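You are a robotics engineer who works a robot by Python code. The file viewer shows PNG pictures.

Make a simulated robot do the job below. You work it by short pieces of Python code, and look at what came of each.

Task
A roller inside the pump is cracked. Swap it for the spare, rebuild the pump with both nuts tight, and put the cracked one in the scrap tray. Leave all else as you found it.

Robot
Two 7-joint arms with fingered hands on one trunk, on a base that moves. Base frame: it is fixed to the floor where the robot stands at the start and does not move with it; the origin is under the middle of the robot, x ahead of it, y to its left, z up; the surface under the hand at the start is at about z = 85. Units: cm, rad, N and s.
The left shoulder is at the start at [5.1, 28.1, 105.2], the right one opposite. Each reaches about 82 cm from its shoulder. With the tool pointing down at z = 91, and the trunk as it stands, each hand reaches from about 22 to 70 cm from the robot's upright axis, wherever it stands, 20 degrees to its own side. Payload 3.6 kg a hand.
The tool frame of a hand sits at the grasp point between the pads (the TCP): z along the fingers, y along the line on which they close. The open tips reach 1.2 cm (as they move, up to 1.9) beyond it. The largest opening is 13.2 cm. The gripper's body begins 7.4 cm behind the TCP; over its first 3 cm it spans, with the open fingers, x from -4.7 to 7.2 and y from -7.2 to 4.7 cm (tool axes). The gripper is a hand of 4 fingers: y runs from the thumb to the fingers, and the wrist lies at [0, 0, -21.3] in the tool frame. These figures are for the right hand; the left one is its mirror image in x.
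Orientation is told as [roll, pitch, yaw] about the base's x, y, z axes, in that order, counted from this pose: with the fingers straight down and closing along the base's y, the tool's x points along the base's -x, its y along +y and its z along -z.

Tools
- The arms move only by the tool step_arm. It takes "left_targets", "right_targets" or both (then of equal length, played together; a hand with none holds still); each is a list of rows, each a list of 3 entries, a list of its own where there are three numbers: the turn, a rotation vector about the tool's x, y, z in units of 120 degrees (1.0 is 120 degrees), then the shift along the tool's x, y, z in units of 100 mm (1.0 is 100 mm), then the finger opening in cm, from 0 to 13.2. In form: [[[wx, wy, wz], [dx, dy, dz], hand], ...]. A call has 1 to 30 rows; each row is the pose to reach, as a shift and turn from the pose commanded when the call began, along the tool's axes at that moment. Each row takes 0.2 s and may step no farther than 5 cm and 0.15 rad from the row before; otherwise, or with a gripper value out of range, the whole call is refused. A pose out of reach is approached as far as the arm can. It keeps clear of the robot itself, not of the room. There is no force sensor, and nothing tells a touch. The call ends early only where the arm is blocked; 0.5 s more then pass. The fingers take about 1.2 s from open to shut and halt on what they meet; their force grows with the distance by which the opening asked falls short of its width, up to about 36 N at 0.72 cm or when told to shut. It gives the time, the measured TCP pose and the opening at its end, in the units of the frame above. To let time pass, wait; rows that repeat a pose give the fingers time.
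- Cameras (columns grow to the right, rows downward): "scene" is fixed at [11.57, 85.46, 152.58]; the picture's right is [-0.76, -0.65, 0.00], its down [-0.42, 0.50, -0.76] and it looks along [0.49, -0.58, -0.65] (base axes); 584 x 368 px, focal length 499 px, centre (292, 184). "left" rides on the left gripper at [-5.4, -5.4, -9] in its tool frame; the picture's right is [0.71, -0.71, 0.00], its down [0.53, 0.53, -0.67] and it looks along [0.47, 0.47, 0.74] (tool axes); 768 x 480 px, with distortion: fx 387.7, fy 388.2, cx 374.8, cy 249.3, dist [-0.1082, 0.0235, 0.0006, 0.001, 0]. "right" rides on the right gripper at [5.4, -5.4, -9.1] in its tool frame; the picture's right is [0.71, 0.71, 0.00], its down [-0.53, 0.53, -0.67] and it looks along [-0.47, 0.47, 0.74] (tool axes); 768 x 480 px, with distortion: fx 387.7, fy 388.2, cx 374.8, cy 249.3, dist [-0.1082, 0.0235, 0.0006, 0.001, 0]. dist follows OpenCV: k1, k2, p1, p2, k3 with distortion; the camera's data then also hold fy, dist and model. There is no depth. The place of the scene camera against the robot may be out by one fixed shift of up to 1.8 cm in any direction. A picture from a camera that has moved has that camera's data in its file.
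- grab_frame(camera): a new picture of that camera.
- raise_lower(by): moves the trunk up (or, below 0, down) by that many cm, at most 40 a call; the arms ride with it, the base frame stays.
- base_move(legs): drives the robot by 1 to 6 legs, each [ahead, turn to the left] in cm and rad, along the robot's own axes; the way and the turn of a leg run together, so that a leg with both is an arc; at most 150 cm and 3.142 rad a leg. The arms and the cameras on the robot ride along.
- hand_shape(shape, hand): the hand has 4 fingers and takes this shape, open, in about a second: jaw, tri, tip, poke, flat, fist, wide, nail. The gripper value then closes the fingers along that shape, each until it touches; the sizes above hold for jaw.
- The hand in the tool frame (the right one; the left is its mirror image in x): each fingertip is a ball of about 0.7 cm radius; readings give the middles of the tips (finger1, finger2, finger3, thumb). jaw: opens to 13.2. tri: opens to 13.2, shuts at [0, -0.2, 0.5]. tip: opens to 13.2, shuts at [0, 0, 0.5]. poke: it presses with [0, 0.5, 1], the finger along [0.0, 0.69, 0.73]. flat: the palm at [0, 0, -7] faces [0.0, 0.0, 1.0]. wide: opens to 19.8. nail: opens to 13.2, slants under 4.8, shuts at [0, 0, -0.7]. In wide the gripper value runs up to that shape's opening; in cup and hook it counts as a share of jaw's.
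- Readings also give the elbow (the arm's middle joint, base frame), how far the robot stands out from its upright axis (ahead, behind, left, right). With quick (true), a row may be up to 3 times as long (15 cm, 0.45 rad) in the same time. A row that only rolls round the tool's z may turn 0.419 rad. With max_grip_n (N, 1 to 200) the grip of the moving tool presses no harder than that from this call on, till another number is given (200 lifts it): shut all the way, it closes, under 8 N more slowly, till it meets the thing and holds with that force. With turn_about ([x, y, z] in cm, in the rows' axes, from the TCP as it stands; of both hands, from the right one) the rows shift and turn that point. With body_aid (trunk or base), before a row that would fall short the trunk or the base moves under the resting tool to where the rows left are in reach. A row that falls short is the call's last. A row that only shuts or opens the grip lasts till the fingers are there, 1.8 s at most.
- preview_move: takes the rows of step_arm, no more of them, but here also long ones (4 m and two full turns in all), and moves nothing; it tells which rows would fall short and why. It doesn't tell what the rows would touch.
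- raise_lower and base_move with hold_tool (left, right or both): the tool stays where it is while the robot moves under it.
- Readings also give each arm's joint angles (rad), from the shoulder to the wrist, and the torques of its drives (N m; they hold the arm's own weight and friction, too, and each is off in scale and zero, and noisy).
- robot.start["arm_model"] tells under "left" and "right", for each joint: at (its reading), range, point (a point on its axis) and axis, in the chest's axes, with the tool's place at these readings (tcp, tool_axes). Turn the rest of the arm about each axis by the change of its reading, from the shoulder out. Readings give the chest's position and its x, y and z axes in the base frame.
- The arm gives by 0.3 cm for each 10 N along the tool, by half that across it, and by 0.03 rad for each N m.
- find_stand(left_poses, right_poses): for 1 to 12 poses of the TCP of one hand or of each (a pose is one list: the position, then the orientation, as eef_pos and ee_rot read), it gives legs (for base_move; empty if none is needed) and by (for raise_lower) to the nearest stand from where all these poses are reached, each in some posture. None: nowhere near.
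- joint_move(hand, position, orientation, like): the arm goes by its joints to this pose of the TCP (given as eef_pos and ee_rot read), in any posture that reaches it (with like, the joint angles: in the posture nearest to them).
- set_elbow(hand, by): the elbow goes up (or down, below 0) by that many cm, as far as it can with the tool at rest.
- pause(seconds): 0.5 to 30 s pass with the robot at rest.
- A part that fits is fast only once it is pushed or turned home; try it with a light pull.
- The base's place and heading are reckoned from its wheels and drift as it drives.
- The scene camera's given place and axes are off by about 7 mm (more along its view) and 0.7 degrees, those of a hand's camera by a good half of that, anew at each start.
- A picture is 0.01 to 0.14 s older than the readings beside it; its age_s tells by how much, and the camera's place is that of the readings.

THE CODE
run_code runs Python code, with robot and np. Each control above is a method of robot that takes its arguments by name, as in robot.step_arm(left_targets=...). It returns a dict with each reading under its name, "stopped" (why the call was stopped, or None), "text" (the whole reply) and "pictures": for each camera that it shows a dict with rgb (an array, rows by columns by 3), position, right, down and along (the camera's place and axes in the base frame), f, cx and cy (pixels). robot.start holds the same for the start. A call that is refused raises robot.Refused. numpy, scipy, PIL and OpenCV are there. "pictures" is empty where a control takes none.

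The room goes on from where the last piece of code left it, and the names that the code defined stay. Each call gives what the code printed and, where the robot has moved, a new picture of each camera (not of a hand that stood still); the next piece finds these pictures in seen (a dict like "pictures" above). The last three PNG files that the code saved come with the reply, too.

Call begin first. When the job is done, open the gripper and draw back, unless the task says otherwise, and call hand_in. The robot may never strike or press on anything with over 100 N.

Request:
begin()

```text
The code runs in /workdir/runs/start0.
time: 0.0
left_eef_pos: [31.92, 39.59, 101.0]
left_ee_rot: [-0.001, 0.0, -0.002]
left_width: 13.2
left_shape: jaw
left_fingertips: [[-7.25, -0.04, 0.59], [-0.09, 7.29, 0.45], [7.3, 0.01, 0.56], [-0.02, -7.26, 0.48]]
left_joint angles: [0.789, 1.646, -0.122, 2.145, -1.14, 1.95, -0.705]
left_joint torques: [6.36, 8.1, 4.78, -1.48, 0.06, -0.02, 0.09]
left_elbow: [12.51, 58.14, 110.17]
right_eef_pos: [35.38, 2.74, 104.53]
right_ee_rot: [0.0, 0.0, 0.0]
right_width: 13.18
right_shape: jaw
right_fingertips: [[7.13, 0.04, 0.47], [0.02, 7.13, 0.53], [-7.18, 0.04, 0.48], [0.02, -7.3, 0.62]]
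right_joint angles: [1.815, 0.321, -0.822, 1.585, 1.758, -2.011, 0.145]
right_joint torques: [13.2, 4.14, 4.48, -0.53, -0.07, 0.04, 0.1]
right_elbow: [36.1, -23.49, 113.43]
trunk travel left (down, up): [-32.5, 35.1]
robot x, y, heading: [-0.15, 0.03, -0.0]
stands out: [43.4, 25.0, 64.7, 34.4]
chest position: [1.84, 0.03, 104.76]
chest axes: [[0.9969, 0.0, -0.0787], [0.0, 1.0, -0.0001], [0.0787, 0.0001, 0.9969]]
at 0 s; pictures: scene, right, left
```

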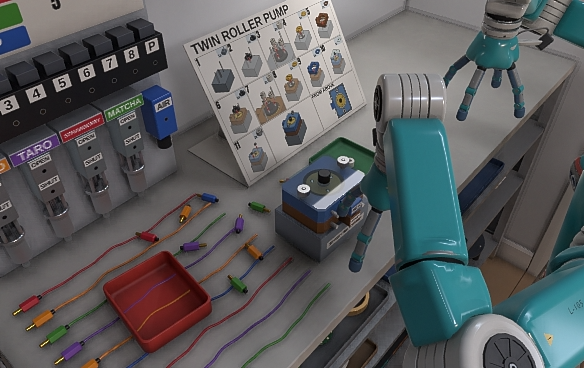

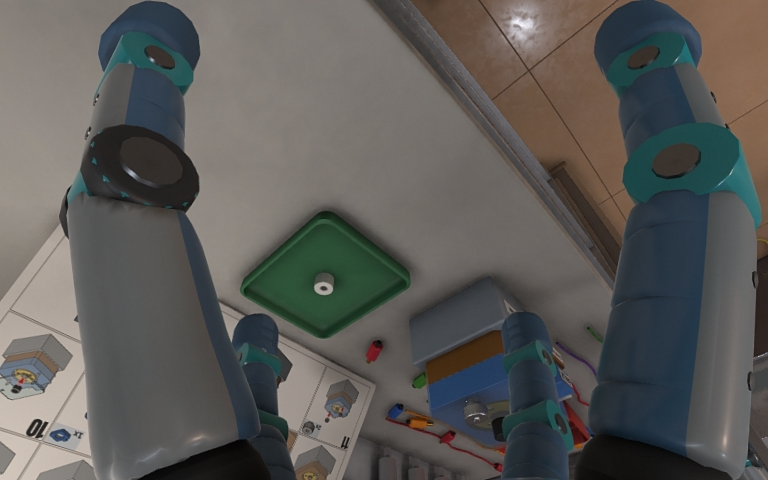

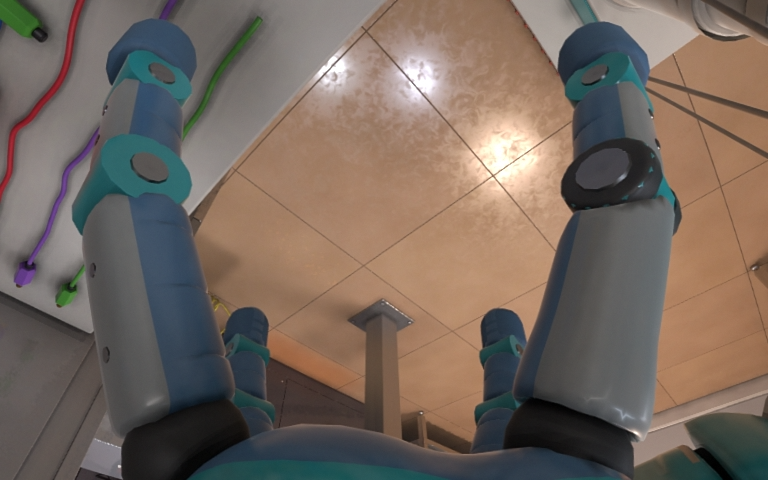

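```python
import cv2, json
from PIL import Image
s=robot.start
print(s.keys())
for k,v in s['pictures'].items():
    print(k,{a:(b if a!='rgb' else b.shape) for a,b in v.items()})
print(json.dumps(s['arm_model']))
def crop(img,x0,y0,x1,y1,sc,name):
    im=Image.fromarray(np.asarray(img).astype(np.uint8)[y0:y1,x0:x1]).resize((int((x1-x0)*sc),int((y1-y0)*sc)),Image.LANCZOS); im.save(name)
crop(s['pictures']['scene']['rgb'],170,0,390,200,5,'a.png')
crop(s['pictures']['scene']['rgb'],250,120,400,280,6,'b.png')
```

```text
dict_keys(['stopped', 'text', 'time', 'left_eef_pos', 'left_ee_rot', 'left_width', 'left_shape', 'left_fingertips', 'left_joint angles', 'left_joint torques', 'left_elbow', 'right_eef_pos', 'right_ee_rot', 'right_width', 'right_shape', 'right_fingertips', 'right_joint angles', 'right_joint torques', 'right_elbow', 'trunk travel left (down, up)', 'robot x, y, heading', 'stands out', 'chest position', 'chest axes', 'pictures', 'arm_model'])
scene {'position': array([ 11.57,  85.46, 152.58]), 'right': array([-0.7622, -0.6474,  0.    ]), 'down': array([-0.4215,  0.4962, -0.7591]), 'along': array([ 0.4914, -0.5785, -0.651 ]), 'f': 499.2, 'cx': 292.0, 'cy': 184.0, 'age_s': 0.085, 'rgb': (368, 584, 3)}
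right {'position': array([ 29.89,  -2.64, 113.51]), 'right': array([-0.7077,  0.7065,  0.0017]), 'down': array([0.5259, 0.525 , 0.6691]), 'along': array([ 0.4719,  0.4745, -0.7431]), 'f': 387.7, 'cx': 374.8, 'cy': 249.3, 'fy': 388.2, 'dist': array([-0.1082,  0.0235,  0.0006,  0.001 ,  0.    ]), 'model': 'radial', 'age_s': 0.078, 'rgb': (480, 768, 3)}
left {'position': array([ 37.32,  34.3 , 109.98]), 'right': array([-7.072e-01, -7.070e-01,  5.000e-04]), 'down': array([-0.5258,  0.5264,  0.6681]), 'along': array([-0.4726,  0.4722, -0.744 ]), 'f': 387.7, 'cx': 374.8, 'cy': 249.3, 'fy': 388.2, 'dist': array([-0.1082,  0.0235,  0.0006,  0.001 ,  0.    ]), 'model': 'radial', 'age_s': 0.093, 'rgb': (480, 768, 3)}
{"left": {"at": [0.78854, 1.64567, -0.12165, 2.14571, -1.13883, 1.95006, -0.70529], "range": [[-1.15192, 2.96706], [-0.40143, 2.56563], [-2.56563, 2.56563], [0.03491, 2.51327], [-2.86234, 2.86234], [-2.00713, 2.00713], [-3.00197, 3.00197]], "point": [[1.9, 21.45, 0.15], [3.33, 28.08, 0.71], [4.81, 37.23, 2.01], [10.55, 57.97, 6.72], [17.44, 53.52, 11.83], [28.63, 39.66, 19.99], [29.06, 39.66, 14.5]], "axis": [[0.0002, -0.9553, -0.2956], [0.7044, -0.2097, 0.6782], [-0.1582, -0.9777, -0.1379], [0.6014, 0.0153, -0.7988], [-0.5712, 0.7073, -0.4165], [0.7591, 0.6483, 0.0599], [-0.0787, 0.0, 0.9969]], "slides": [false, false, false, false, false, false, false], "tcp": [30.3, 39.66, -1.24], "tool_axes": [[-0.9969, 0.0, -0.0787], [0.0, 1.0, 0.0], [0.0787, 0.0, -0.9969]]}, "right": {"at": [1.81584, 0.32097, -0.82257, 1.58441, 1.75685, -2.01062, 0.14469], "range": [[-1.15192, 2.96706], [-0.40143, 2.56563], [-2.56563, 2.56563], [0.03491, 2.51327], [-2.86234, 2.86234], [-2.00713, 2.00713], [-3.00197, 3.00197]], "point": [[1.9, -21.46, 0.14], [3.85, -27.53, 2.53], [12.93, -27.05,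 4.76], [33.67, -23.3, 11.19], [34.98, -14.87, 15.72], [31.78, 2.67, 23.84], [32.21, 2.67, 18.35]], "axis": [[-0.0002, -0.9554, 0.2955], [0.2433, -0.2866, -0.9266], [0.9697, 0.0517, 0.2386], [-0.1923, -0.4408, 0.8768], [-0.1636, 0.8953, 0.4143], [0.9865, 0.1443, 0.0779], [0.0787, 0.0001, -0.9969]], "slides": [false, false, false, false, false, false, false], "tcp": [33.45, 2.67, 2.61], "tool_axes": [[-0.9969, 0.0, -0.0787], [0.0, 1.0, 0.0001], [0.0787, 0.0001, -0.9969]]}}
at 0 s; pictures: a.png, b.png
```

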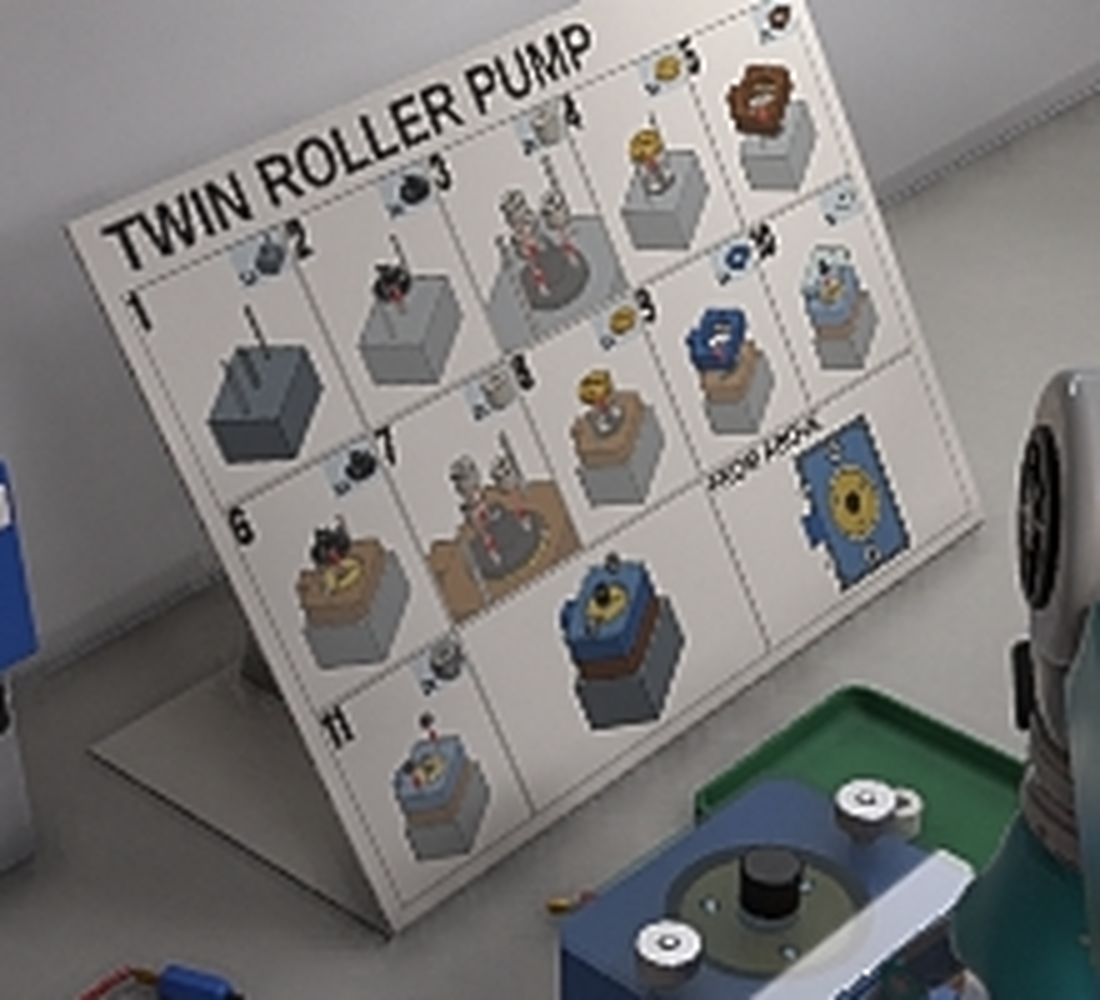

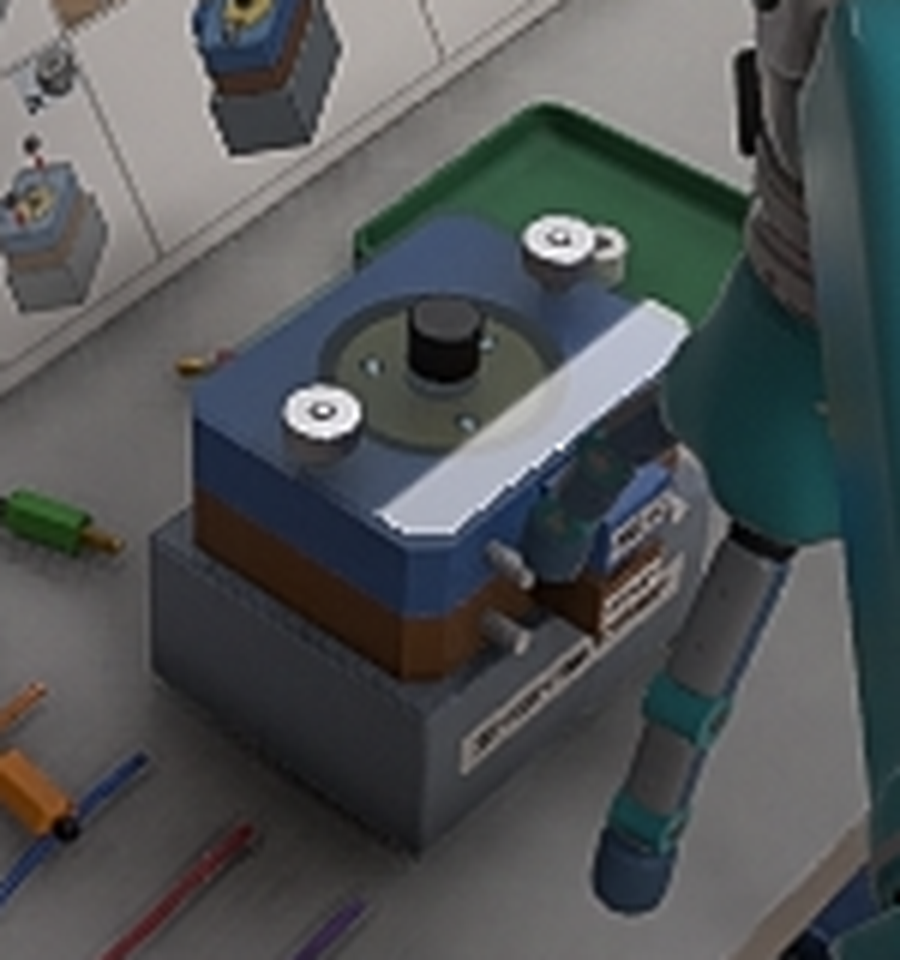

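```python
lib = r'''
import numpy as np, cv2, pickle, time
from PIL import Image, ImageDraw
from scipy.spatial.transform import Rotation as Rot, Slerp
R0=np.diag([-1.,1,-1])
def rpy2R(r): return Rot.from_euler('xyz',r).as_matrix()@R0
def R2rpy(R): return Rot.from_matrix(R@R0).as_euler('xyz')
def Rz(a): return Rot.from_euler('z',a).as_matrix()
def down(yawdeg): return Rz(np.radians(yawdeg))@R0
def K_of(p):
    return np.array([[p['f'],0,p['cx']],[0,p.get('fy',p['f']),p['cy']],[0,0,1.]]), np.array(p.get('dist',np.zeros(5)),float)
def camR(p):
    M=np.array([p['right'],p['down'],p['along']],float).T
    u,_,vt=np.linalg.svd(M); return u@vt
def ray(p,uv):
    K,d=K_of(p)
    n=cv2.undistortPointsIter(np.array([[uv]],float),K,d,None,None,(3,50,1e-9))[0,0]
    v=camR(p)@np.array([n[0],n[1],1.]); return np.array(p['position'],float), v/np.linalg.norm(v)
def onz(p,uv,z):
    o,v=ray(p,uv); return o+v*(z-o[2])/v[2]
def proj(p,X):
    X=np.atleast_2d(np.array(X,float)); K,d=K_of(p)
    c=(X-np.array(p['position']))@camR(p)
    return cv2.projectPoints(c,np.zeros(3),np.zeros(3),K,d)[0][:,0]
def tri(obs):
    A=np.zeros((3,3));b=np.zeros(3);rs=[]
    for p,uv in obs:
        o,v=ray(p,uv);M=np.eye(3)-np.outer(v,v);A+=M;b+=M@o;rs.append((o,M))
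    X=np.linalg.solve(A,b); return X,[round(float(np.linalg.norm(M@(X-o))),3) for o,M in rs]
def crop(p,x0,y0,x1,y1,sc,name,grid=0,gamma=1.0,marks=None):
    img=p['rgb'] if isinstance(p,dict) else p
    a=np.asarray(img).astype(np.uint8)[y0:y1,x0:x1]
    if gamma!=1: a=(255*(a/255.)**gamma).astype(np.uint8)
    im=Image.fromarray(a).resize((int(a.shape[1]*sc),int(a.shape[0]*sc)),Image.BICUBIC)
    d=ImageDraw.Draw(im)
    if grid:
        for x in range(-(-x0//grid)*grid,x1,grid):
            X=(x-x0+.5)*sc; d.line([X,0,X,8],fill=(255,255,0)); d.text((X+2,8),str(x),fill=(255,255,0))
            for y in range(-(-y0//grid)*grid,y1,grid):
                Y=(y-y0+.5)*sc; d.ellipse([X-1,Y-1,X+1,Y+1],fill=(255,255,0))
        for y in range(-(-y0//grid)*grid,y1,grid):
            Y=(y-y0+.5)*sc; d.line([0,Y,8,Y],fill=(255,255,0)); d.text((10,Y-4),str(y),fill=(255,255,0))
    if marks is not None:
        for u,v in marks:
            X=(u-x0+.5)*sc;Y=(v-y0+.5)*sc; d.ellipse([X-1.5,Y-1.5,X+1.5,Y+1.5],fill=(255,0,0))
    if name: im.save(name)
    return im
def ortho(p,z,x0,x1,y0,y1,ppc=40,name=None,gamma=1.0,step=1,marks=None):
    # top view: picture up = +x, picture left = +y
    xs=np.arange(x1,x0,-1/ppc); ys=np.arange(y1,y0,-1/ppc)
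    Xg,Yg=np.meshgrid(xs,ys,indexing='ij')
    P=np.stack([Xg.ravel(),Yg.ravel(),np.full(Xg.size,z)],1)
    uv=fproj(p,P).reshape(len(xs),len(ys),2).astype(np.float32)
    a=cv2.remap(np.asarray(p['rgb']).astype(np.uint8),uv[...,0],uv[...,1],cv2.INTER_CUBIC)
    if gamma!=1: a=(255*(a/255.)**gamma).astype(np.uint8)
    im=Image.fromarray(a); d=ImageDraw.Draw(im)
    if step:
      for x in np.arange(np.ceil(x0/step)*step,x1,step):
        d.text((2,(x1-x)*ppc-5),'%g'%x,fill=(255,255,0))
        for y in np.arange(np.ceil(y0/step)*step,y1,step):
            d.ellipse([(y1-y)*ppc-1,(x1-x)*ppc-1,(y1-y)*ppc+1,(x1-x)*ppc+1],fill=(255,255,0))
      for y in np.arange(np.ceil(y0/step)*step,y1,step): d.text(((y1-y)*ppc-5,2),'%g'%y,fill=(255,255,0))
    if marks is not None:
        for m in marks:
            X=(y1-m[1])*ppc;Y=(x1-m[0])*ppc; d.ellipse([X-1.5,Y-1.5,X+1.5,Y+1.5],fill=(255,0,0))
    if name: im.save(name)
    return im
def fproj(p,X):
    X=np.atleast_2d(np.array(X,float)); K,d=K_of(p)
    c=(X-np.array(p['position']))@camR(p)
    zc=np.maximum(c[:,2],1e-3)
    x=c[:,0]/zc;y=c[:,1]/zc;r2=x*x+y*y
    k=1+d[0]*r2+d[1]*r2*r2
    xd=x*k+2*d[2]*x*y+d[3]*(r2+2*x*x); yd=y*k+d[2]*(r2+2*y*y)+2*d[3]*x*y
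    return np.clip(np.stack([K[0,0]*xd+K[0,2],K[1,1]*yd+K[1,2]],1),-1e4,1e4)
def circ(c,r,n=40):
    a=np.linspace(0,2*np.pi,n,endpoint=False); return np.array(c)+r*np.stack([np.cos(a),np.sin(a),0*a],1)
def hcat(ims,name):
    W=sum(i.width for i in ims);H=max(i.height for i in ims);o=Image.new('RGB',(W,H));x=0
    for i in ims:o.paste(i,(x,0));x+=i.width
    o.save(name);return o
'''
open('lib.py','w').write(lib); exec(lib)
np.set_printoptions(precision=3,suppress=True,linewidth=160)
S=s['pictures']['scene']; Rr=s['pictures']['right']
print('spare',tri([(S,(350.5,160.5)),(Rr,(323,287))]))
print('nutR',tri([(S,(343,159.8)),(Rr,(476,414))]))
for n,uv,z in [('nutL',(303.5,188.5),96),('hub',(324,173),96),('base corner',(319.5,262),85),('base corner2',(275.5,233),85),('red tray',(160,303),85),('sheet BL',(248,187),85),('sheet BR',(366,104),85)]:
    print(n,onz(S,uv,z))
ortho(S,85,20,90,-30,80,10,'a.png',step=10)
ortho(Rr,85,20,70,-20,50,14,'b.png',step=5)
```

```text
spare (array([55.143, 14.332, 87.279]), [1.004, 1.004])
nutR (array([48.236, 27.784, 98.777]), [1.112, 1.112])
nutL [51.997 34.806 96.   ]
hub [51.874 29.178 96.   ]
base corner [45.251 38.336 85.   ]
base corner2 [55.835 38.102 85.   ]
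red tray [59.696 61.98  85.   ]
sheet BL [68.89  32.013 85.   ]
sheet BR [ 68.502 -10.796  85.   ]
at 0 s; pictures: a.png, b.png
```

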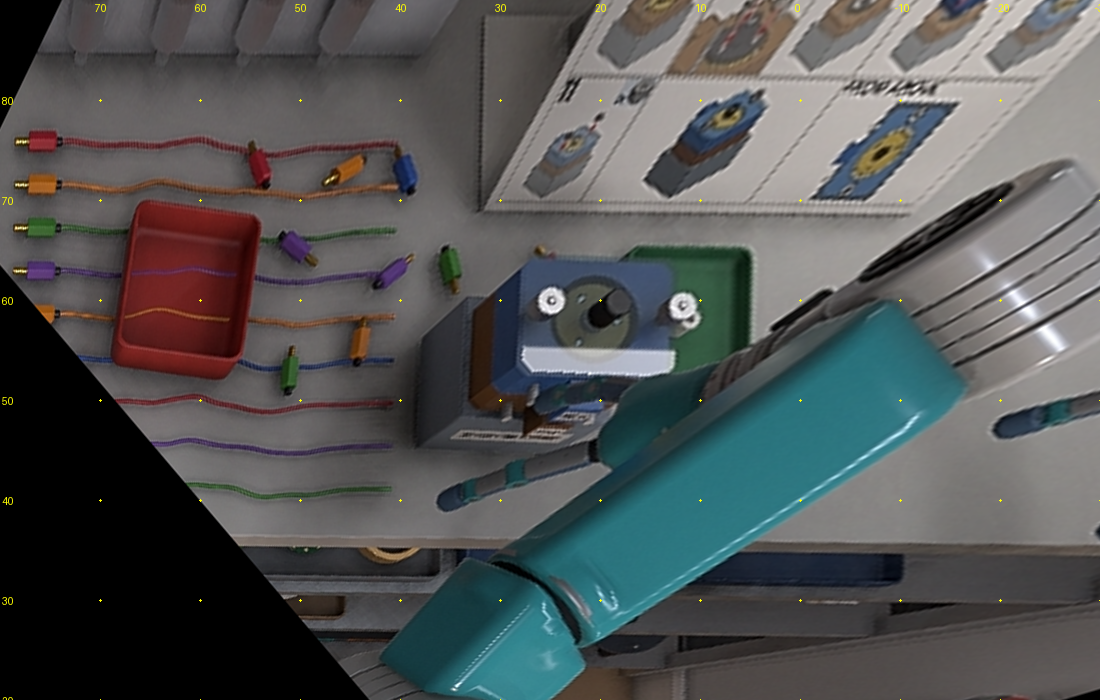

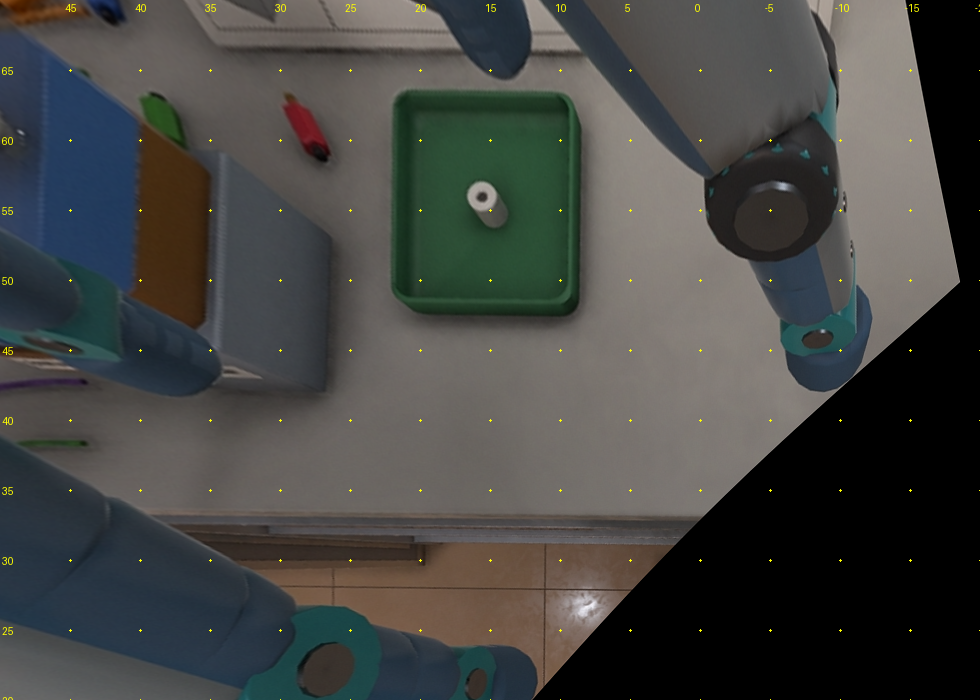

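```python
lib2 = r'''
ST={'last':robot.start}
CMD={}
GRIP={'left':13.2,'right':13.2}
def meas(h,r=None):
    r=r or ST['last']; return np.array(r[h+'_eef_pos'],float), rpy2R(r[h+'_ee_rot'])
def sync(h=None):
    for k in ([h] if h else ['left','right']): CMD[k]=meas(k)
def upd(r):
    if 'left_eef_pos' in r: ST['last']=r
    if r.get('stopped'): print('STOPPED:',r['stopped'])
    return r
def rep(h):
    r=ST['last']; print(h,'t',r['time'],'pos',r[h+'_eef_pos'],'rpy',np.round(np.degrees(r[h+'_ee_rot']),1),'w',r[h+'_width'],'q',r[h+'_joint angles'],'| cmd',np.round(CMD[h][0],2))
def interp(p0,Ra,p1,Rb,g0,g1,step,astep,nmin=1):
    rv=Rot.from_matrix(Ra.T@Rb).as_rotvec()
    n=max(nmin,int(np.ceil(np.linalg.norm(p1-p0)/step-1e-9)),int(np.ceil(np.linalg.norm(rv)/astep-1e-9)))
    return [(p0+(p1-p0)*i/n,Ra@Rot.from_rotvec(rv*i/n).as_matrix(),g0+(g1-g0)*i/n) for i in range(1,n+1)]
def torows(h,poses):
    p0,Ra=CMD[h]
    return [[(Rot.from_matrix(Ra.T@R).as_rotvec()/np.radians(120)).tolist(),(Ra.T@(p-p0)/10).tolist(),float(g)] for p,R,g in poses]
def play(h,poses,chunk=30,**kw):
    r=None;i=0
    while i<len(poses):
        ch=[]
        for q in poses[i:i+chunk]:
            if ch and np.linalg.norm(Rot.from_matrix(CMD[h][1].T@q[1]).as_rotvec())>2.0: break
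            ch.append(q)
        i+=len(ch)
        r=upd(robot.step_arm(**{h+'_targets':torows(h,ch)},**kw))
        CMD[h]=(np.array(ch[-1][0],float),ch[-1][1]); GRIP[h]=ch[-1][2]
        if r.get('stopped'):
            print(r['text'][:400]); sync(h); ST['stop']=True; return r
    ST['stop']=False
    return r
def move(h,p=None,R=None,g=None,d=None,step=3.0,astep=0.12,**kw):
    p0,Ra=CMD[h]
    p=p0.copy() if p is None else np.array(p,float)
    if d is not None: p=p+np.array(d,float)
    R=Ra if R is None else R
    g=GRIP[h] if g is None else g
    return play(h,interp(p0,Ra,p,R,g,g,step,astep),**kw)
def grip(h,g,n=1,**kw):
    p,R=CMD[h]; return play(h,[(p,R,g)]*n,**kw)
def prev(h,p,R):
    r=robot.preview_move(**{h+'_targets':torows(h,[(np.array(p,float),R,GRIP[h])])}); print(r['text'][:600]); return r
PICS=[]
def snap(c):
    r=robot.grab_frame(camera=c); p=r['pictures'][c]
    if 'left_eef_pos' in r: ST['last']=r
    if c!='scene': p['tool']=meas(c)
    PICS.append(p); p['id']=len(PICS)-1; p['cam']=c; return p
def shape(h,sh):
    r=upd(robot.hand_shape(shape=sh,hand=h)); GRIP[h]=13.2; return r
CAMT={'left':(np.array([-5.4,-5.4,-9.0]),np.array([[.707,-.707,0],[.526,.526,-.669],[.472,.472,.744]]).T),
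      'right':(np.array([5.4,-5.4,-9.1]),np.array([[.707,.707,0],[-.526,.526,-.669],[-.472,.472,.744]]).T)}
def lookpose(h,campos,target,downhint):
    a=np.array(target,float)-campos; a/=np.linalg.norm(a)
    dn=np.array(downhint,float); dn-=a*(a@dn); dn/=np.linalg.norm(dn)
    C=np.array([np.cross(dn,a),dn,a]).T
    t,M=CAMT[h]; u,_,vt=np.linalg.svd(M); M=u@vt
    R=C@M.T; return np.array(campos,float)-R@t,R
'''
open('lib2.py','w').write(lib2); exec(lib2); sync()
r=robot.grab_frame(camera='left'); print(r.keys()); print(r['text'])
prev('right',[50,5,108],down(-45))
prev('right',[45,18,106],down(0))
prev('left',[40,40,110],down(0))
prev('left',[47,33,110],down(90))
prev('left',[47,33,110],down(-90))
prev('left',[47,33,110],down(170))
```

```text
dict_keys(['stopped', 'text', 'taken', 'pictures'])
taken
right hand would fall short: row 1 (row 1: the arm would meet the robot's body; short by 0.3 cm and 0.017 rad; the last pose is in reach with the trunk moved by 5.0 cm; with body_aid the robot looks for a place from which the rows are in reach)
right fingertips at the last pose, as now bent (base frame): [[44.8, 10.0, 107.7], [55.0, 10.0, 107.7], [55.0, -0.2, 107.7], [44.7, -0.2, 107.7]]
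right hand would fall short: row 1 (row 1: the arm would meet the robot's body; short by 9.1 cm and 0.0 rad; no clear posture reaches the last pose from here; it does with the tool turned by [0.524, 0.0, 0.0] rad about the base axes; with body_aid the robot looks for a place from which the rows are in reach)
right fingertips at the last pose, as now bent (base frame): [[37.7, 17.9, 105.7], [44.9, 25.1, 105.7], [52.1, 17.9, 105.7], [44.9, 10.6, 105.7]]
every row is in reach
left fingertips at the last pose, as now bent (base frame): [[47.2, 40.1, 109.6], [39.9, 47.4, 109.6], [32.6, 40.1, 109.6], [39.9, 32.8, 109.6]]
every row is in reach
left fingertips at the last pose, as now bent (base frame): [[46.9, 40.4, 109.6], [39.6, 33.1, 109.6], [46.9, 25.8, 109.6], [54.2, 33.1, 109.6]]
every row is in reach
left fingertips at the last pose, as now bent (base frame): [[46.9, 25.8, 109.6], [54.2, 33.1, 109.6], [46.9, 40.4, 109.6], [39.6, 33.1, 109.6]]
every row is in reach
left fingertips at the last pose, as now bent (base frame): [[39.7, 34.4, 109.6], [45.7, 25.9, 109.6], [54.1, 31.8, 109.6], [48.2, 40.3, 109.6]]
at 0 s; pictures: scene
```

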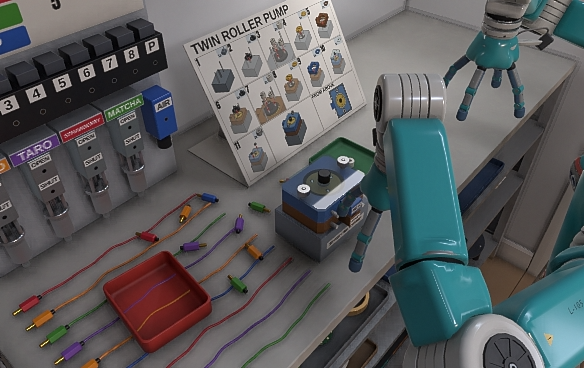

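```python
p,R=lookpose('right',np.array([46,-2,113.]),[74,4,99],[0,0,1]); print(p,np.degrees(R2rpy(R)))
r=prev('right',p,R)
if 'every row' in r['text']:
    move('right',p,R); rep('right')
    a=snap('right'); Image.fromarray(a['rgb'][::-1,::-1]).resize((1536,960),Image.LANCZOS).save('a.png')
```

```text
[ 56.258   0.198 107.426] [ 15.954 -15.37  -35.072]
every row is in reach
right fingertips at the last pose, as now bent (base frame): [[50.7, 4.2, 105.2], [59.9, 6.1, 109.0], [62.0, -3.8, 109.0], [52.7, -5.9, 105.2]]
right t 2.8 pos [56.14, 0.03, 107.51] rpy [ 15.8 -15.2 -34.8] w 13.18 q [1.995, 0.464, -1.173, 1.127, 1.553, -1.614, 0.106] | cmd [ 56.26   0.2  107.43]
at 3 s; pictures: scene, right, a.png
```

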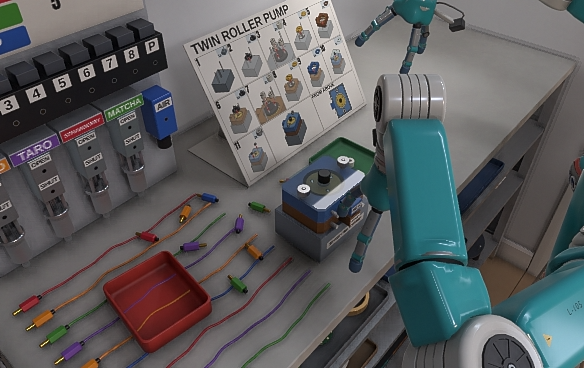

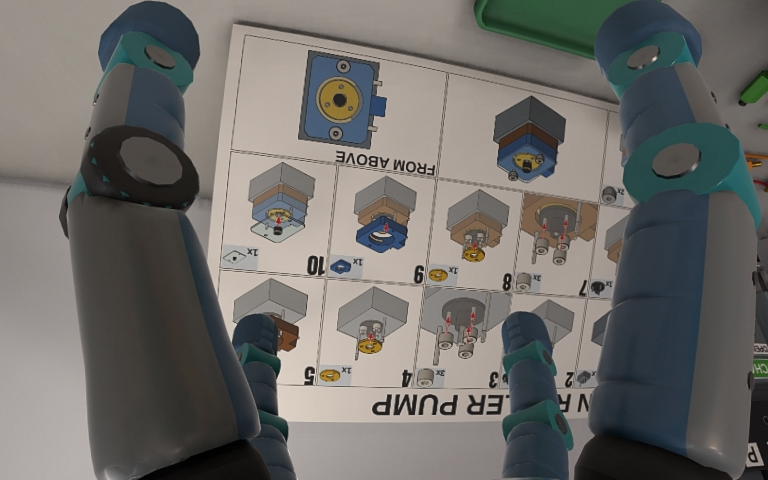

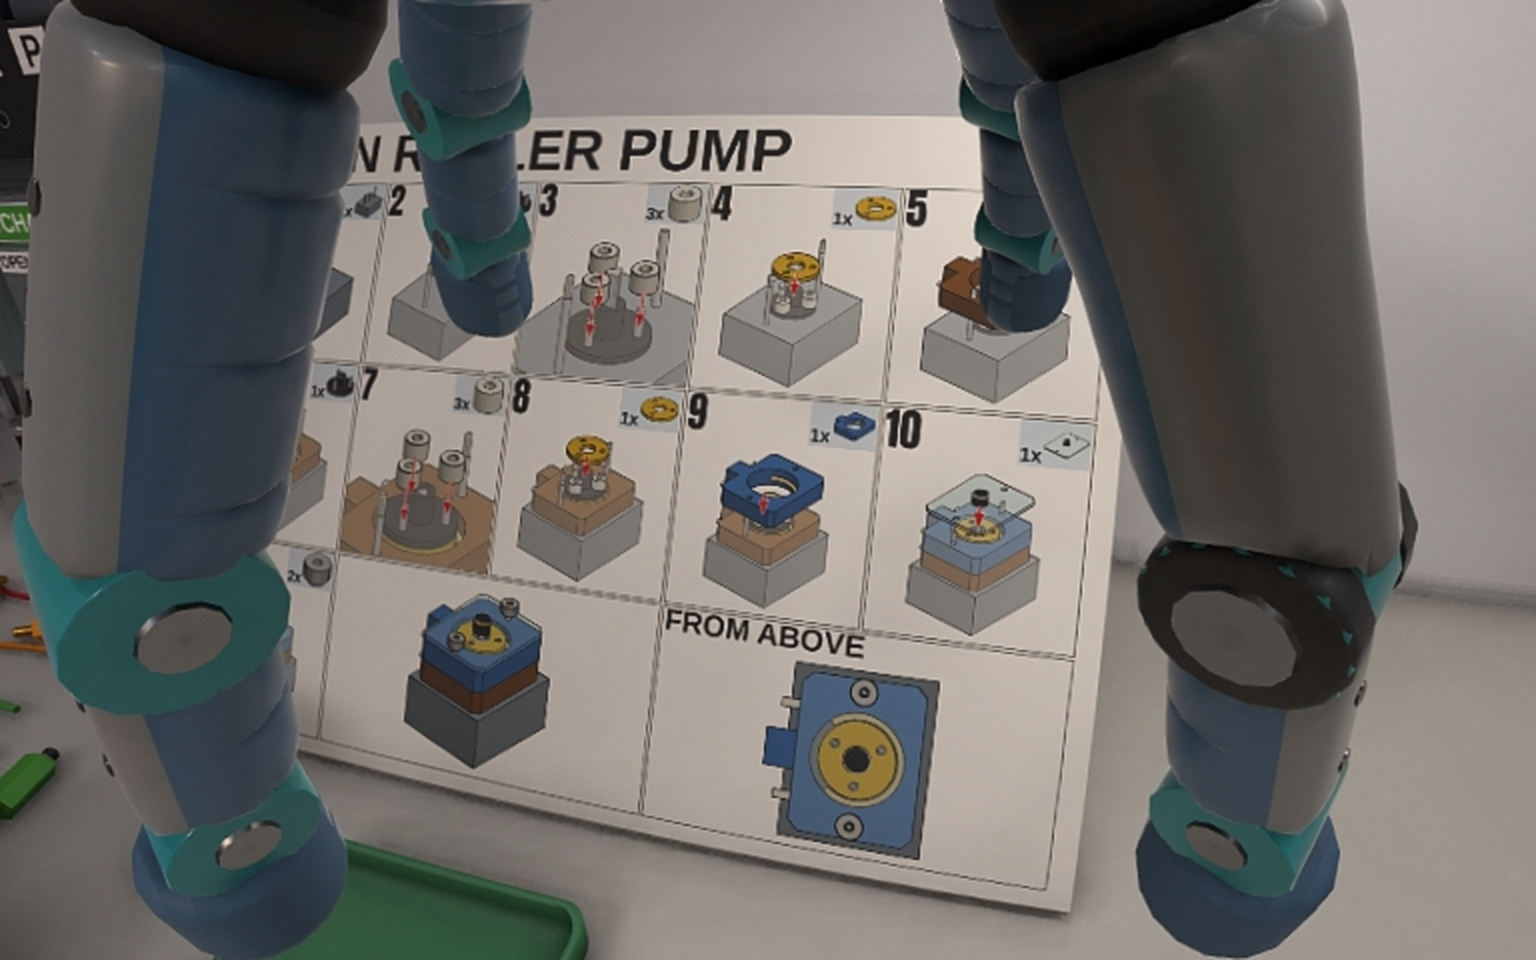

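```python
a0=a
p,R=lookpose('right',np.array([50,6,111.]),[74,22,100],[0,0,1]); print(p,np.degrees(R2rpy(R)))
r=prev('right',p,R)
if 'every row' in r['text']:
    move('right',p,R); rep('right')
    a=snap('right'); crop(a['rgb'][::-1,::-1],150,40,570,420,3.4,'a.png')
```

```text
[ 59.112  12.075 106.396] [ 19.966 -18.853 -14.658]
right hand would fall short: row 1 (row 1: the arm would meet the robot's body; short by 1.9 cm and 0.052 rad; the last pose is in reach with the trunk moved by 5.0 cm; with body_aid the robot looks for a place from which the rows are in reach)
right fingertips at the last pose, as now bent (base frame): [[52.6, 13.9, 103.8], [60.1, 18.9, 108.5], [65.8, 10.4, 108.5], [58.2, 5.3, 103.8]]
at 3 s; pictures: scene
```

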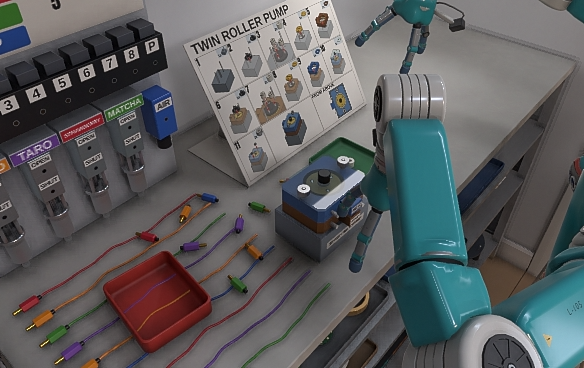

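```python
r=upd(robot.raise_lower(by=15)); sync(); print(r['text'])
r=prev('right',p,R)
if 'every row' in r['text']:
    move('right',p,R); rep('right')
    a=snap('right'); crop(a['rgb'][::-1,::-1],150,40,570,420,3.4,'a.png')
```

```text
time: 5.4
left_eef_pos: [32.03, 39.71, 115.88]
left_ee_rot: [-0.001, 0.001, -0.002]
left_width: 13.2
left_shape: jaw
left_fingertips: [[-7.25, -0.04, 0.59], [-0.09, 7.29, 0.45], [7.3, 0.01, 0.56], [-0.02, -7.26, 0.48]]
left_joint angles: [0.824, 1.559, -0.206, 2.108, -1.189, 1.998, -0.698]
left_joint torques: [7.36, 7.24, 4.62, -1.75, 0.17, 0.1, 0.12]
left_elbow: [13.29, 57.62, 124.36]
right_eef_pos: [56.26, 0.19, 122.46]
right_ee_rot: [0.281, -0.266, -0.61]
right_width: 13.18
right_shape: jaw
right_fingertips: [[7.13, 0.04, 0.47], [0.02, 7.13, 0.53], [-7.18, 0.04, 0.48], [0.02, -7.3, 0.62]]
right_joint angles: [1.759, 0.293, -0.764, 1.045, 1.152, -1.824, 0.003]
right_joint torques: [16.14, 5.3, 3.72, 1.1, -0.16, 0.14, 0.08]
right_elbow: [34.41, -23.0, 128.37]
trunk travel left (down, up): [-47.5, 20.1]
robot x, y, heading: [-0.15, 0.03, -0.0]
stands out: [63.3, 25.0, 64.5, 34.5]
chest position: [0.38, 0.0, 119.69]
chest axes: [[0.9999, 0.0, -0.0159], [0.0, 1.0, -0.0001], [0.0159, 0.0001, 0.9999]]
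every row is in reach
right fingertips at the last pose, as now bent (base frame): [[52.7, 13.8, 103.7], [60.2, 18.8, 108.4], [65.8, 10.4, 108.4], [58.3, 5.2, 103.7]]
right t 7.2 pos [58.83, 11.84, 106.47] rpy [ 19.6 -18.9 -14.6] w 13.18 q [1.593, 0.0, -0.883, 0.778, 1.025, -1.356, -0.358] | cmd [ 59.11  12.07 106.4 ]
at 7 s; pictures: scene, right, left, a.png
```

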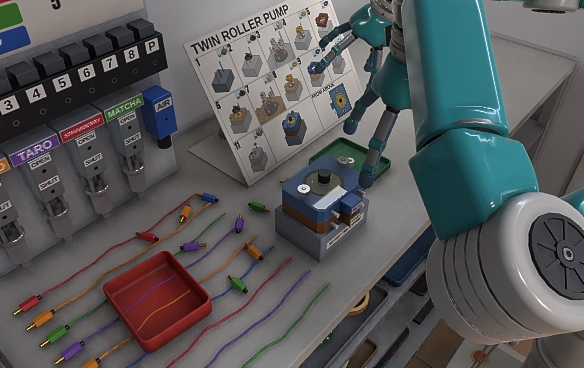

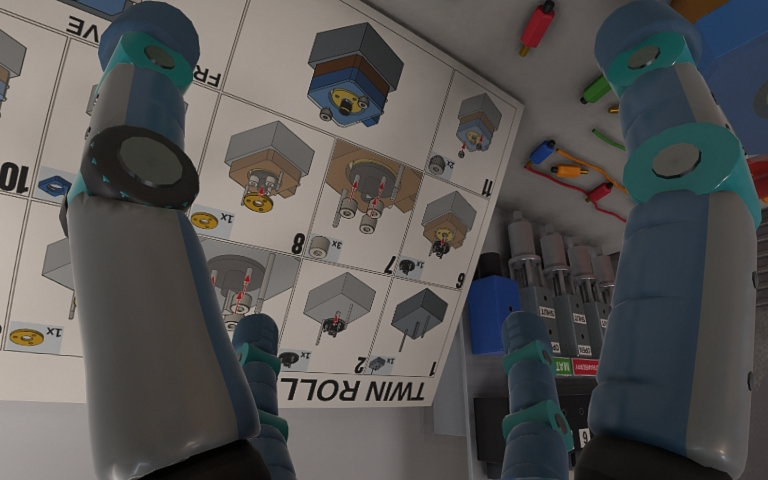

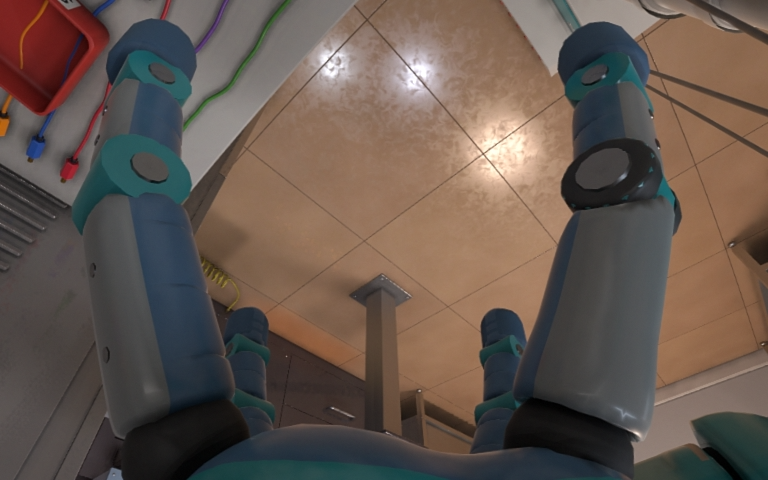

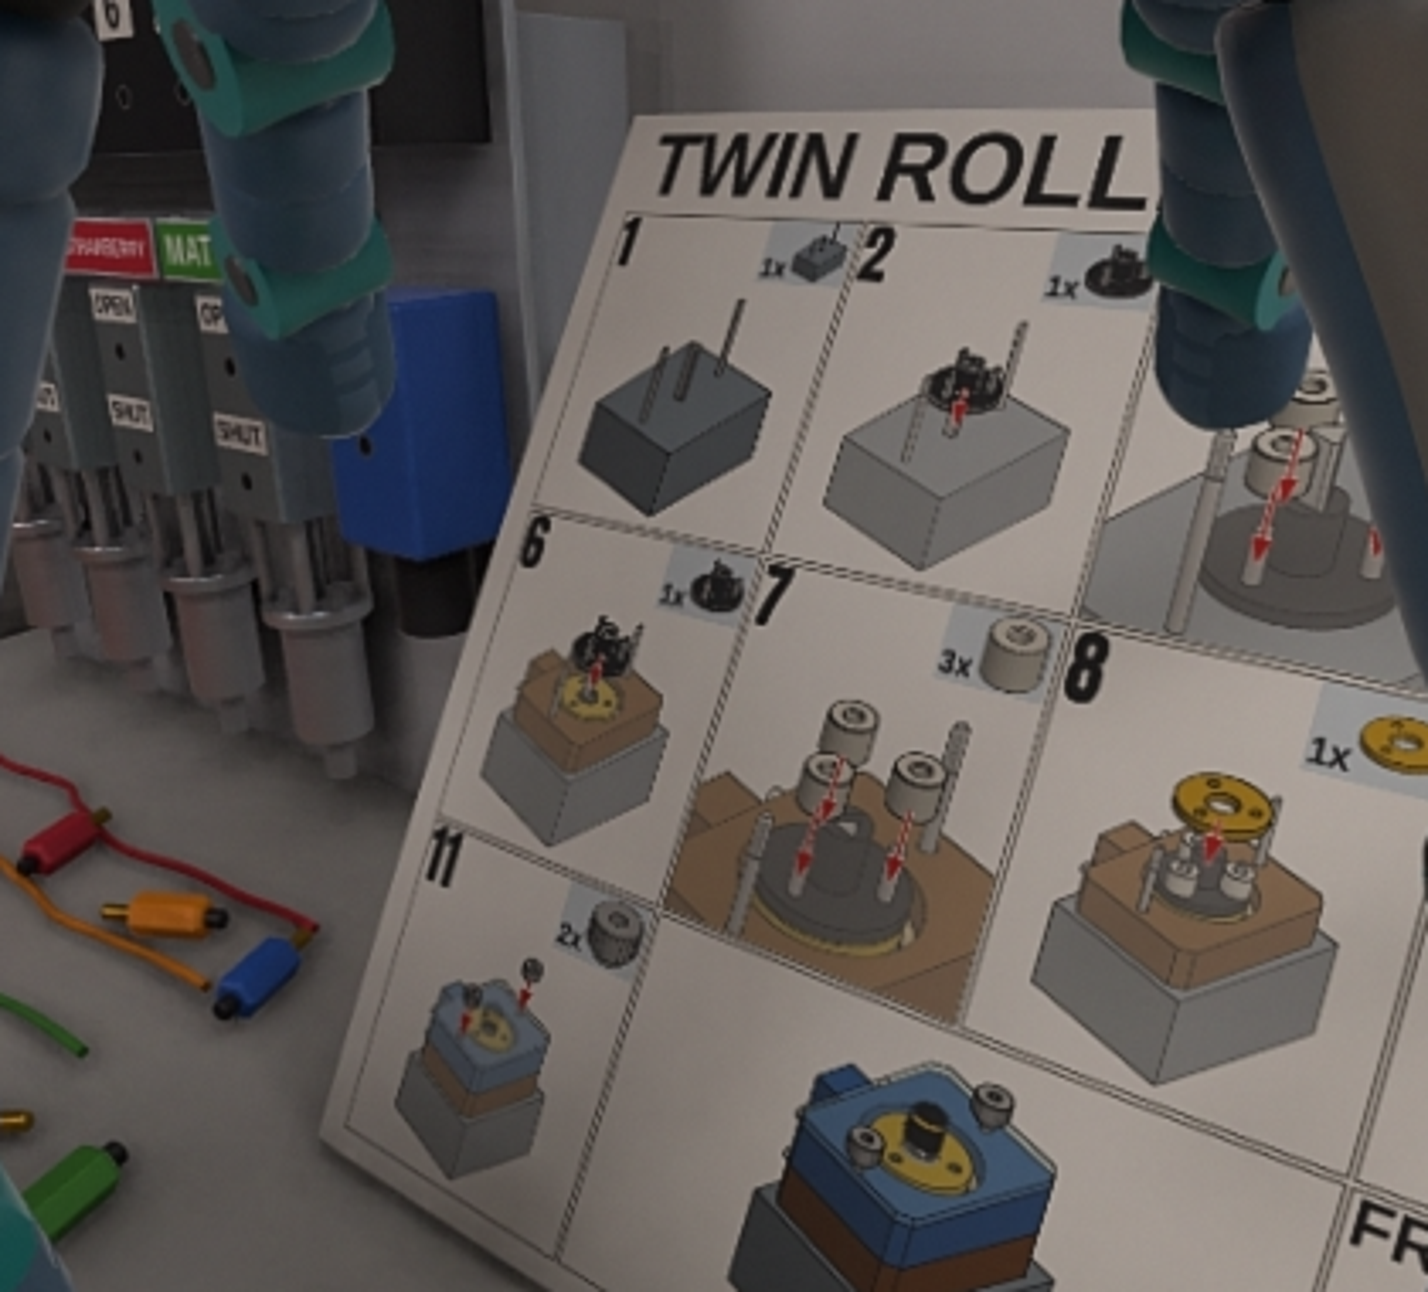

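```python
sheet2=a
move('right',[42,-12,112],down(-10)); rep('right')
move('left',[48,33,108],down(0)); rep('left')
cal=[]
cal.append(snap('left'))
for y in (-50,-100):
    move('left',R=down(y),astep=0.15); rep('left'); cal.append(snap('left'))
hcat([Image.fromarray(c['rgb']) for c in cal[:2]],'a.png')
```

```text
right t 9.9 pos [41.89, -12.23, 111.94] rpy [ -0.3   0.2 -10.1] w 13.18 q [1.6, 0.799, -1.079, 1.789, 1.778, -1.766, -0.038] | cmd [ 42. -12. 112.]
left t 12.5 pos [47.92, 32.75, 108.39] rpy [-0.1  0.1 -0.1] w 13.2 q [1.286, 1.162, -0.913, 1.662, -1.506, 1.805, -0.792] | cmd [ 48.  33. 108.]
left t 14.1 pos [47.76, 32.99, 108.18] rpy [ -0.1   0.3 -50. ] w 13.2 q [1.269, 1.164, -0.894, 1.672, -1.511, 1.815, -1.662] | cmd [ 48.  33. 108.]
left t 15.9 pos [47.84, 32.97, 108.24] rpy [  0.    0.3 -99.8] w 13.2 q [1.3, 1.187, -0.951, 1.677, -1.494, 1.777, -2.534] | cmd [ 48.  33. 108.]
at 16 s; pictures: scene, right, left, a.png
```

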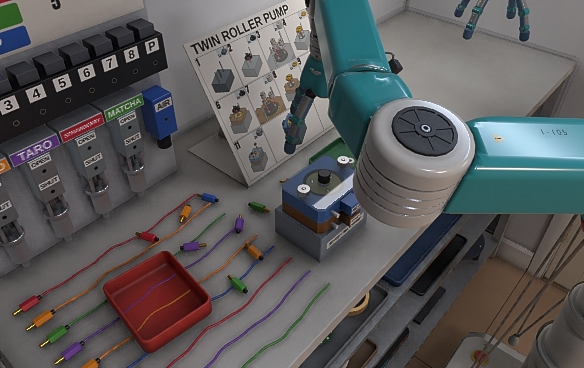

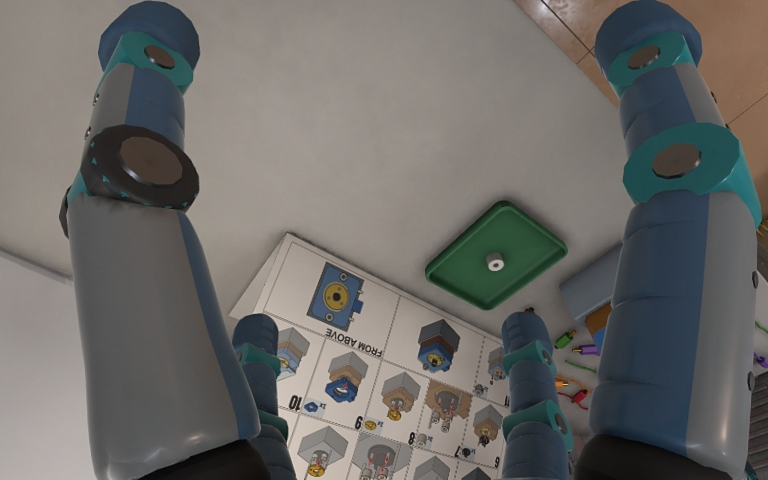

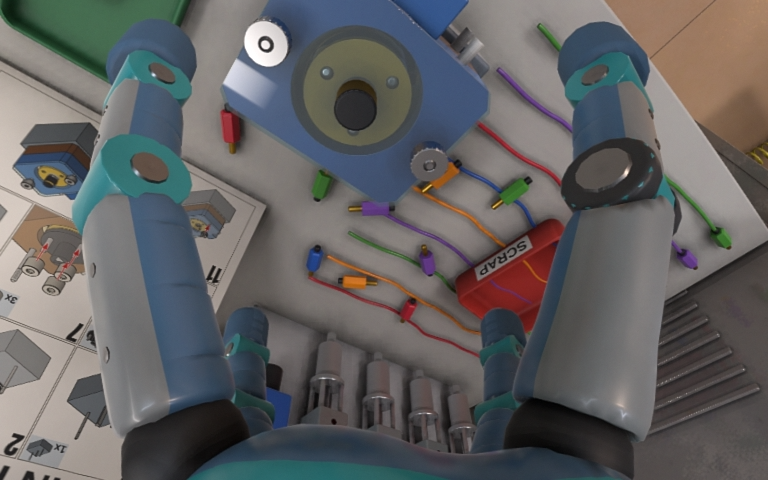

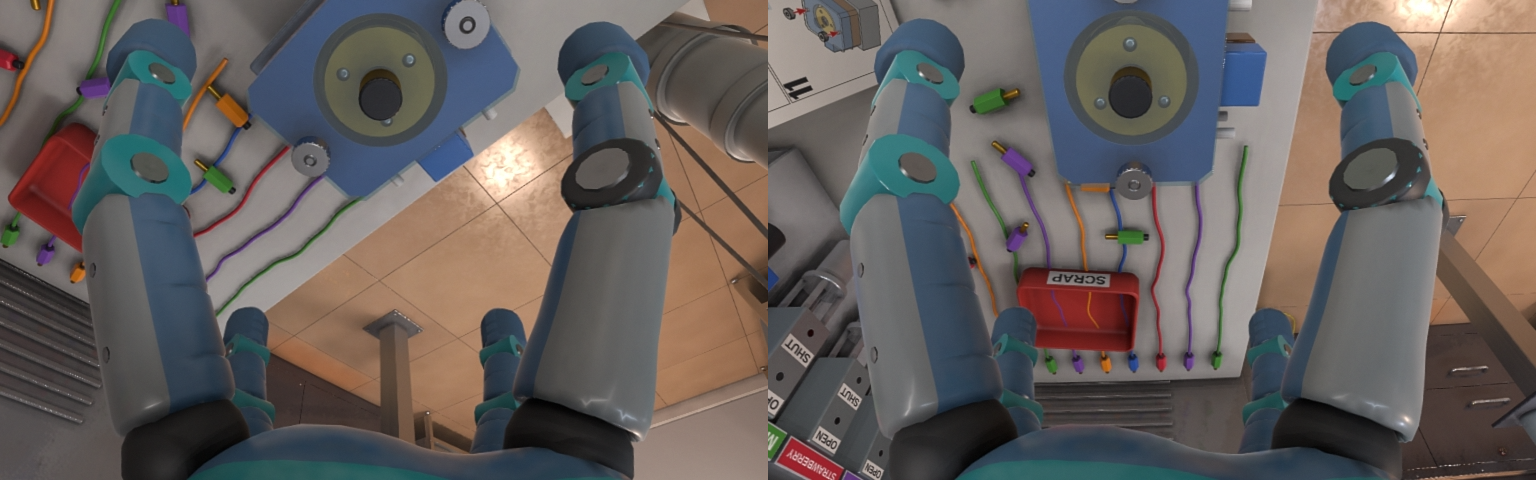

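```python
kn=[(380.5,99),(1130-768,98),(355,109)]
nL=[(311,161),(1134.5-768,185),(430,165)]
nR=[(468,25),None,(266,45)]
for n,u in (('knob',kn),('nL',nL),('nR',nR)):
    print(n,tri([(c,x) for c,x in zip(cal,u) if x]))
for c in cal: print(c['position'],c['tool'][0], c['tool'][1].T@(c['position']-c['tool'][0]), (c['tool'][1].T@camR(c)).T.ravel())
```

```text
knob (array([48.288, 32.174, 98.707]), [0.027, 0.105, 0.096])
nL (array([48.548, 37.176, 98.737]), [0.016, 0.124, 0.132])
nR (array([48.063, 27.187, 98.808]), [0.085, 0.085])
[ 53.42  27.46 117.29] [ 47.92  32.75 108.39] [-5.502 -5.288 -8.9  ] [ 0.705 -0.709  0.001  0.528  0.524 -0.669  0.474  0.472  0.744]
[ 47.07  25.3  117.31] [ 47.76  32.99 108.18] [-5.389 -5.484 -9.157] [ 0.707 -0.707  0.     0.528  0.528 -0.666  0.47   0.471  0.746]
[ 41.68  28.66 117.31] [ 47.84  32.97 108.24] [-5.242 -5.336 -9.102] [ 0.707 -0.707  0.001  0.526  0.526 -0.668  0.472  0.473  0.744]
at 16 s; pictures: none, as the robot has not moved
```

```python
move('left',[48.3,32.2,103],down(-100)); cal.append(snap('left'))
for y in (-50,0,50,100,150,190):
    move('left',R=down(y),astep=0.15); rep('left'); cal.append(snap('left'))
def sheet(ps,name,cols=2,sc=1):
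    ims=[Image.fromarray(c['rgb']) if isinstance(c,dict) else c for c in ps]
    w,h=ims[0].size; rows=-(-len(ims)//cols); o=Image.new('RGB',(w*cols,h*rows))
    for i,im in enumerate(ims): o.paste(im,(w*(i%cols),h*(i//cols)))
    if sc!=1:o=o.resize((int(o.width*sc),int(o.height*sc)),Image.LANCZOS)
    o.save(name)
sheet(cal[3:7],'a.png'); sheet(cal[7:],'b.png')
```

```text
left t 18.6 pos [48.12, 32.28, 103.28] rpy [  0.1   0.1 -50. ] w 13.2 q [1.218, 1.148, -0.983, 1.695, -1.562, 1.689, -1.651] | cmd [ 48.3  32.2 103. ]
left t 20.2 pos [48.1, 32.19, 103.23] rpy [-0.1  0.1  0.2] w 13.2 q [1.216, 1.148, -0.977, 1.693, -1.562, 1.691, -0.775] | cmd [ 48.3  32.2 103. ]
left t 21.8 pos [48.16, 32.21, 103.25] rpy [ 0.1 -0.1 49.9] w 13.2 q [1.218, 1.145, -0.977, 1.691, -1.567, 1.695, 0.096] | cmd [ 48.3  32.2 103. ]
left t 23.4 pos [48.17, 32.18, 103.29] rpy [ -0.1   0.  100.4] w 13.2 q [1.239, 1.152, -1.005, 1.691, -1.552, 1.677, 0.974] | cmd [ 48.3  32.2 103. ]
left t 24.9 pos [48.4, 32.18, 103.25] rpy [  0.1  -0.2 150. ] w 13.2 q [1.239, 1.152, -1.005, 1.686, -1.548, 1.682, 1.836] | cmd [ 48.3  32.2 103. ]
left t 26.3 pos [48.12, 32.12, 102.95] rpy [  -0.3   -0.1 -169.9] w 13.2 q [1.236, 1.154, -1.005, 1.695, -1.552, 1.681, 2.543] | cmd [ 48.3  32.2 103. ]
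at 26 s; pictures: scene, left, a.png, b.png
```

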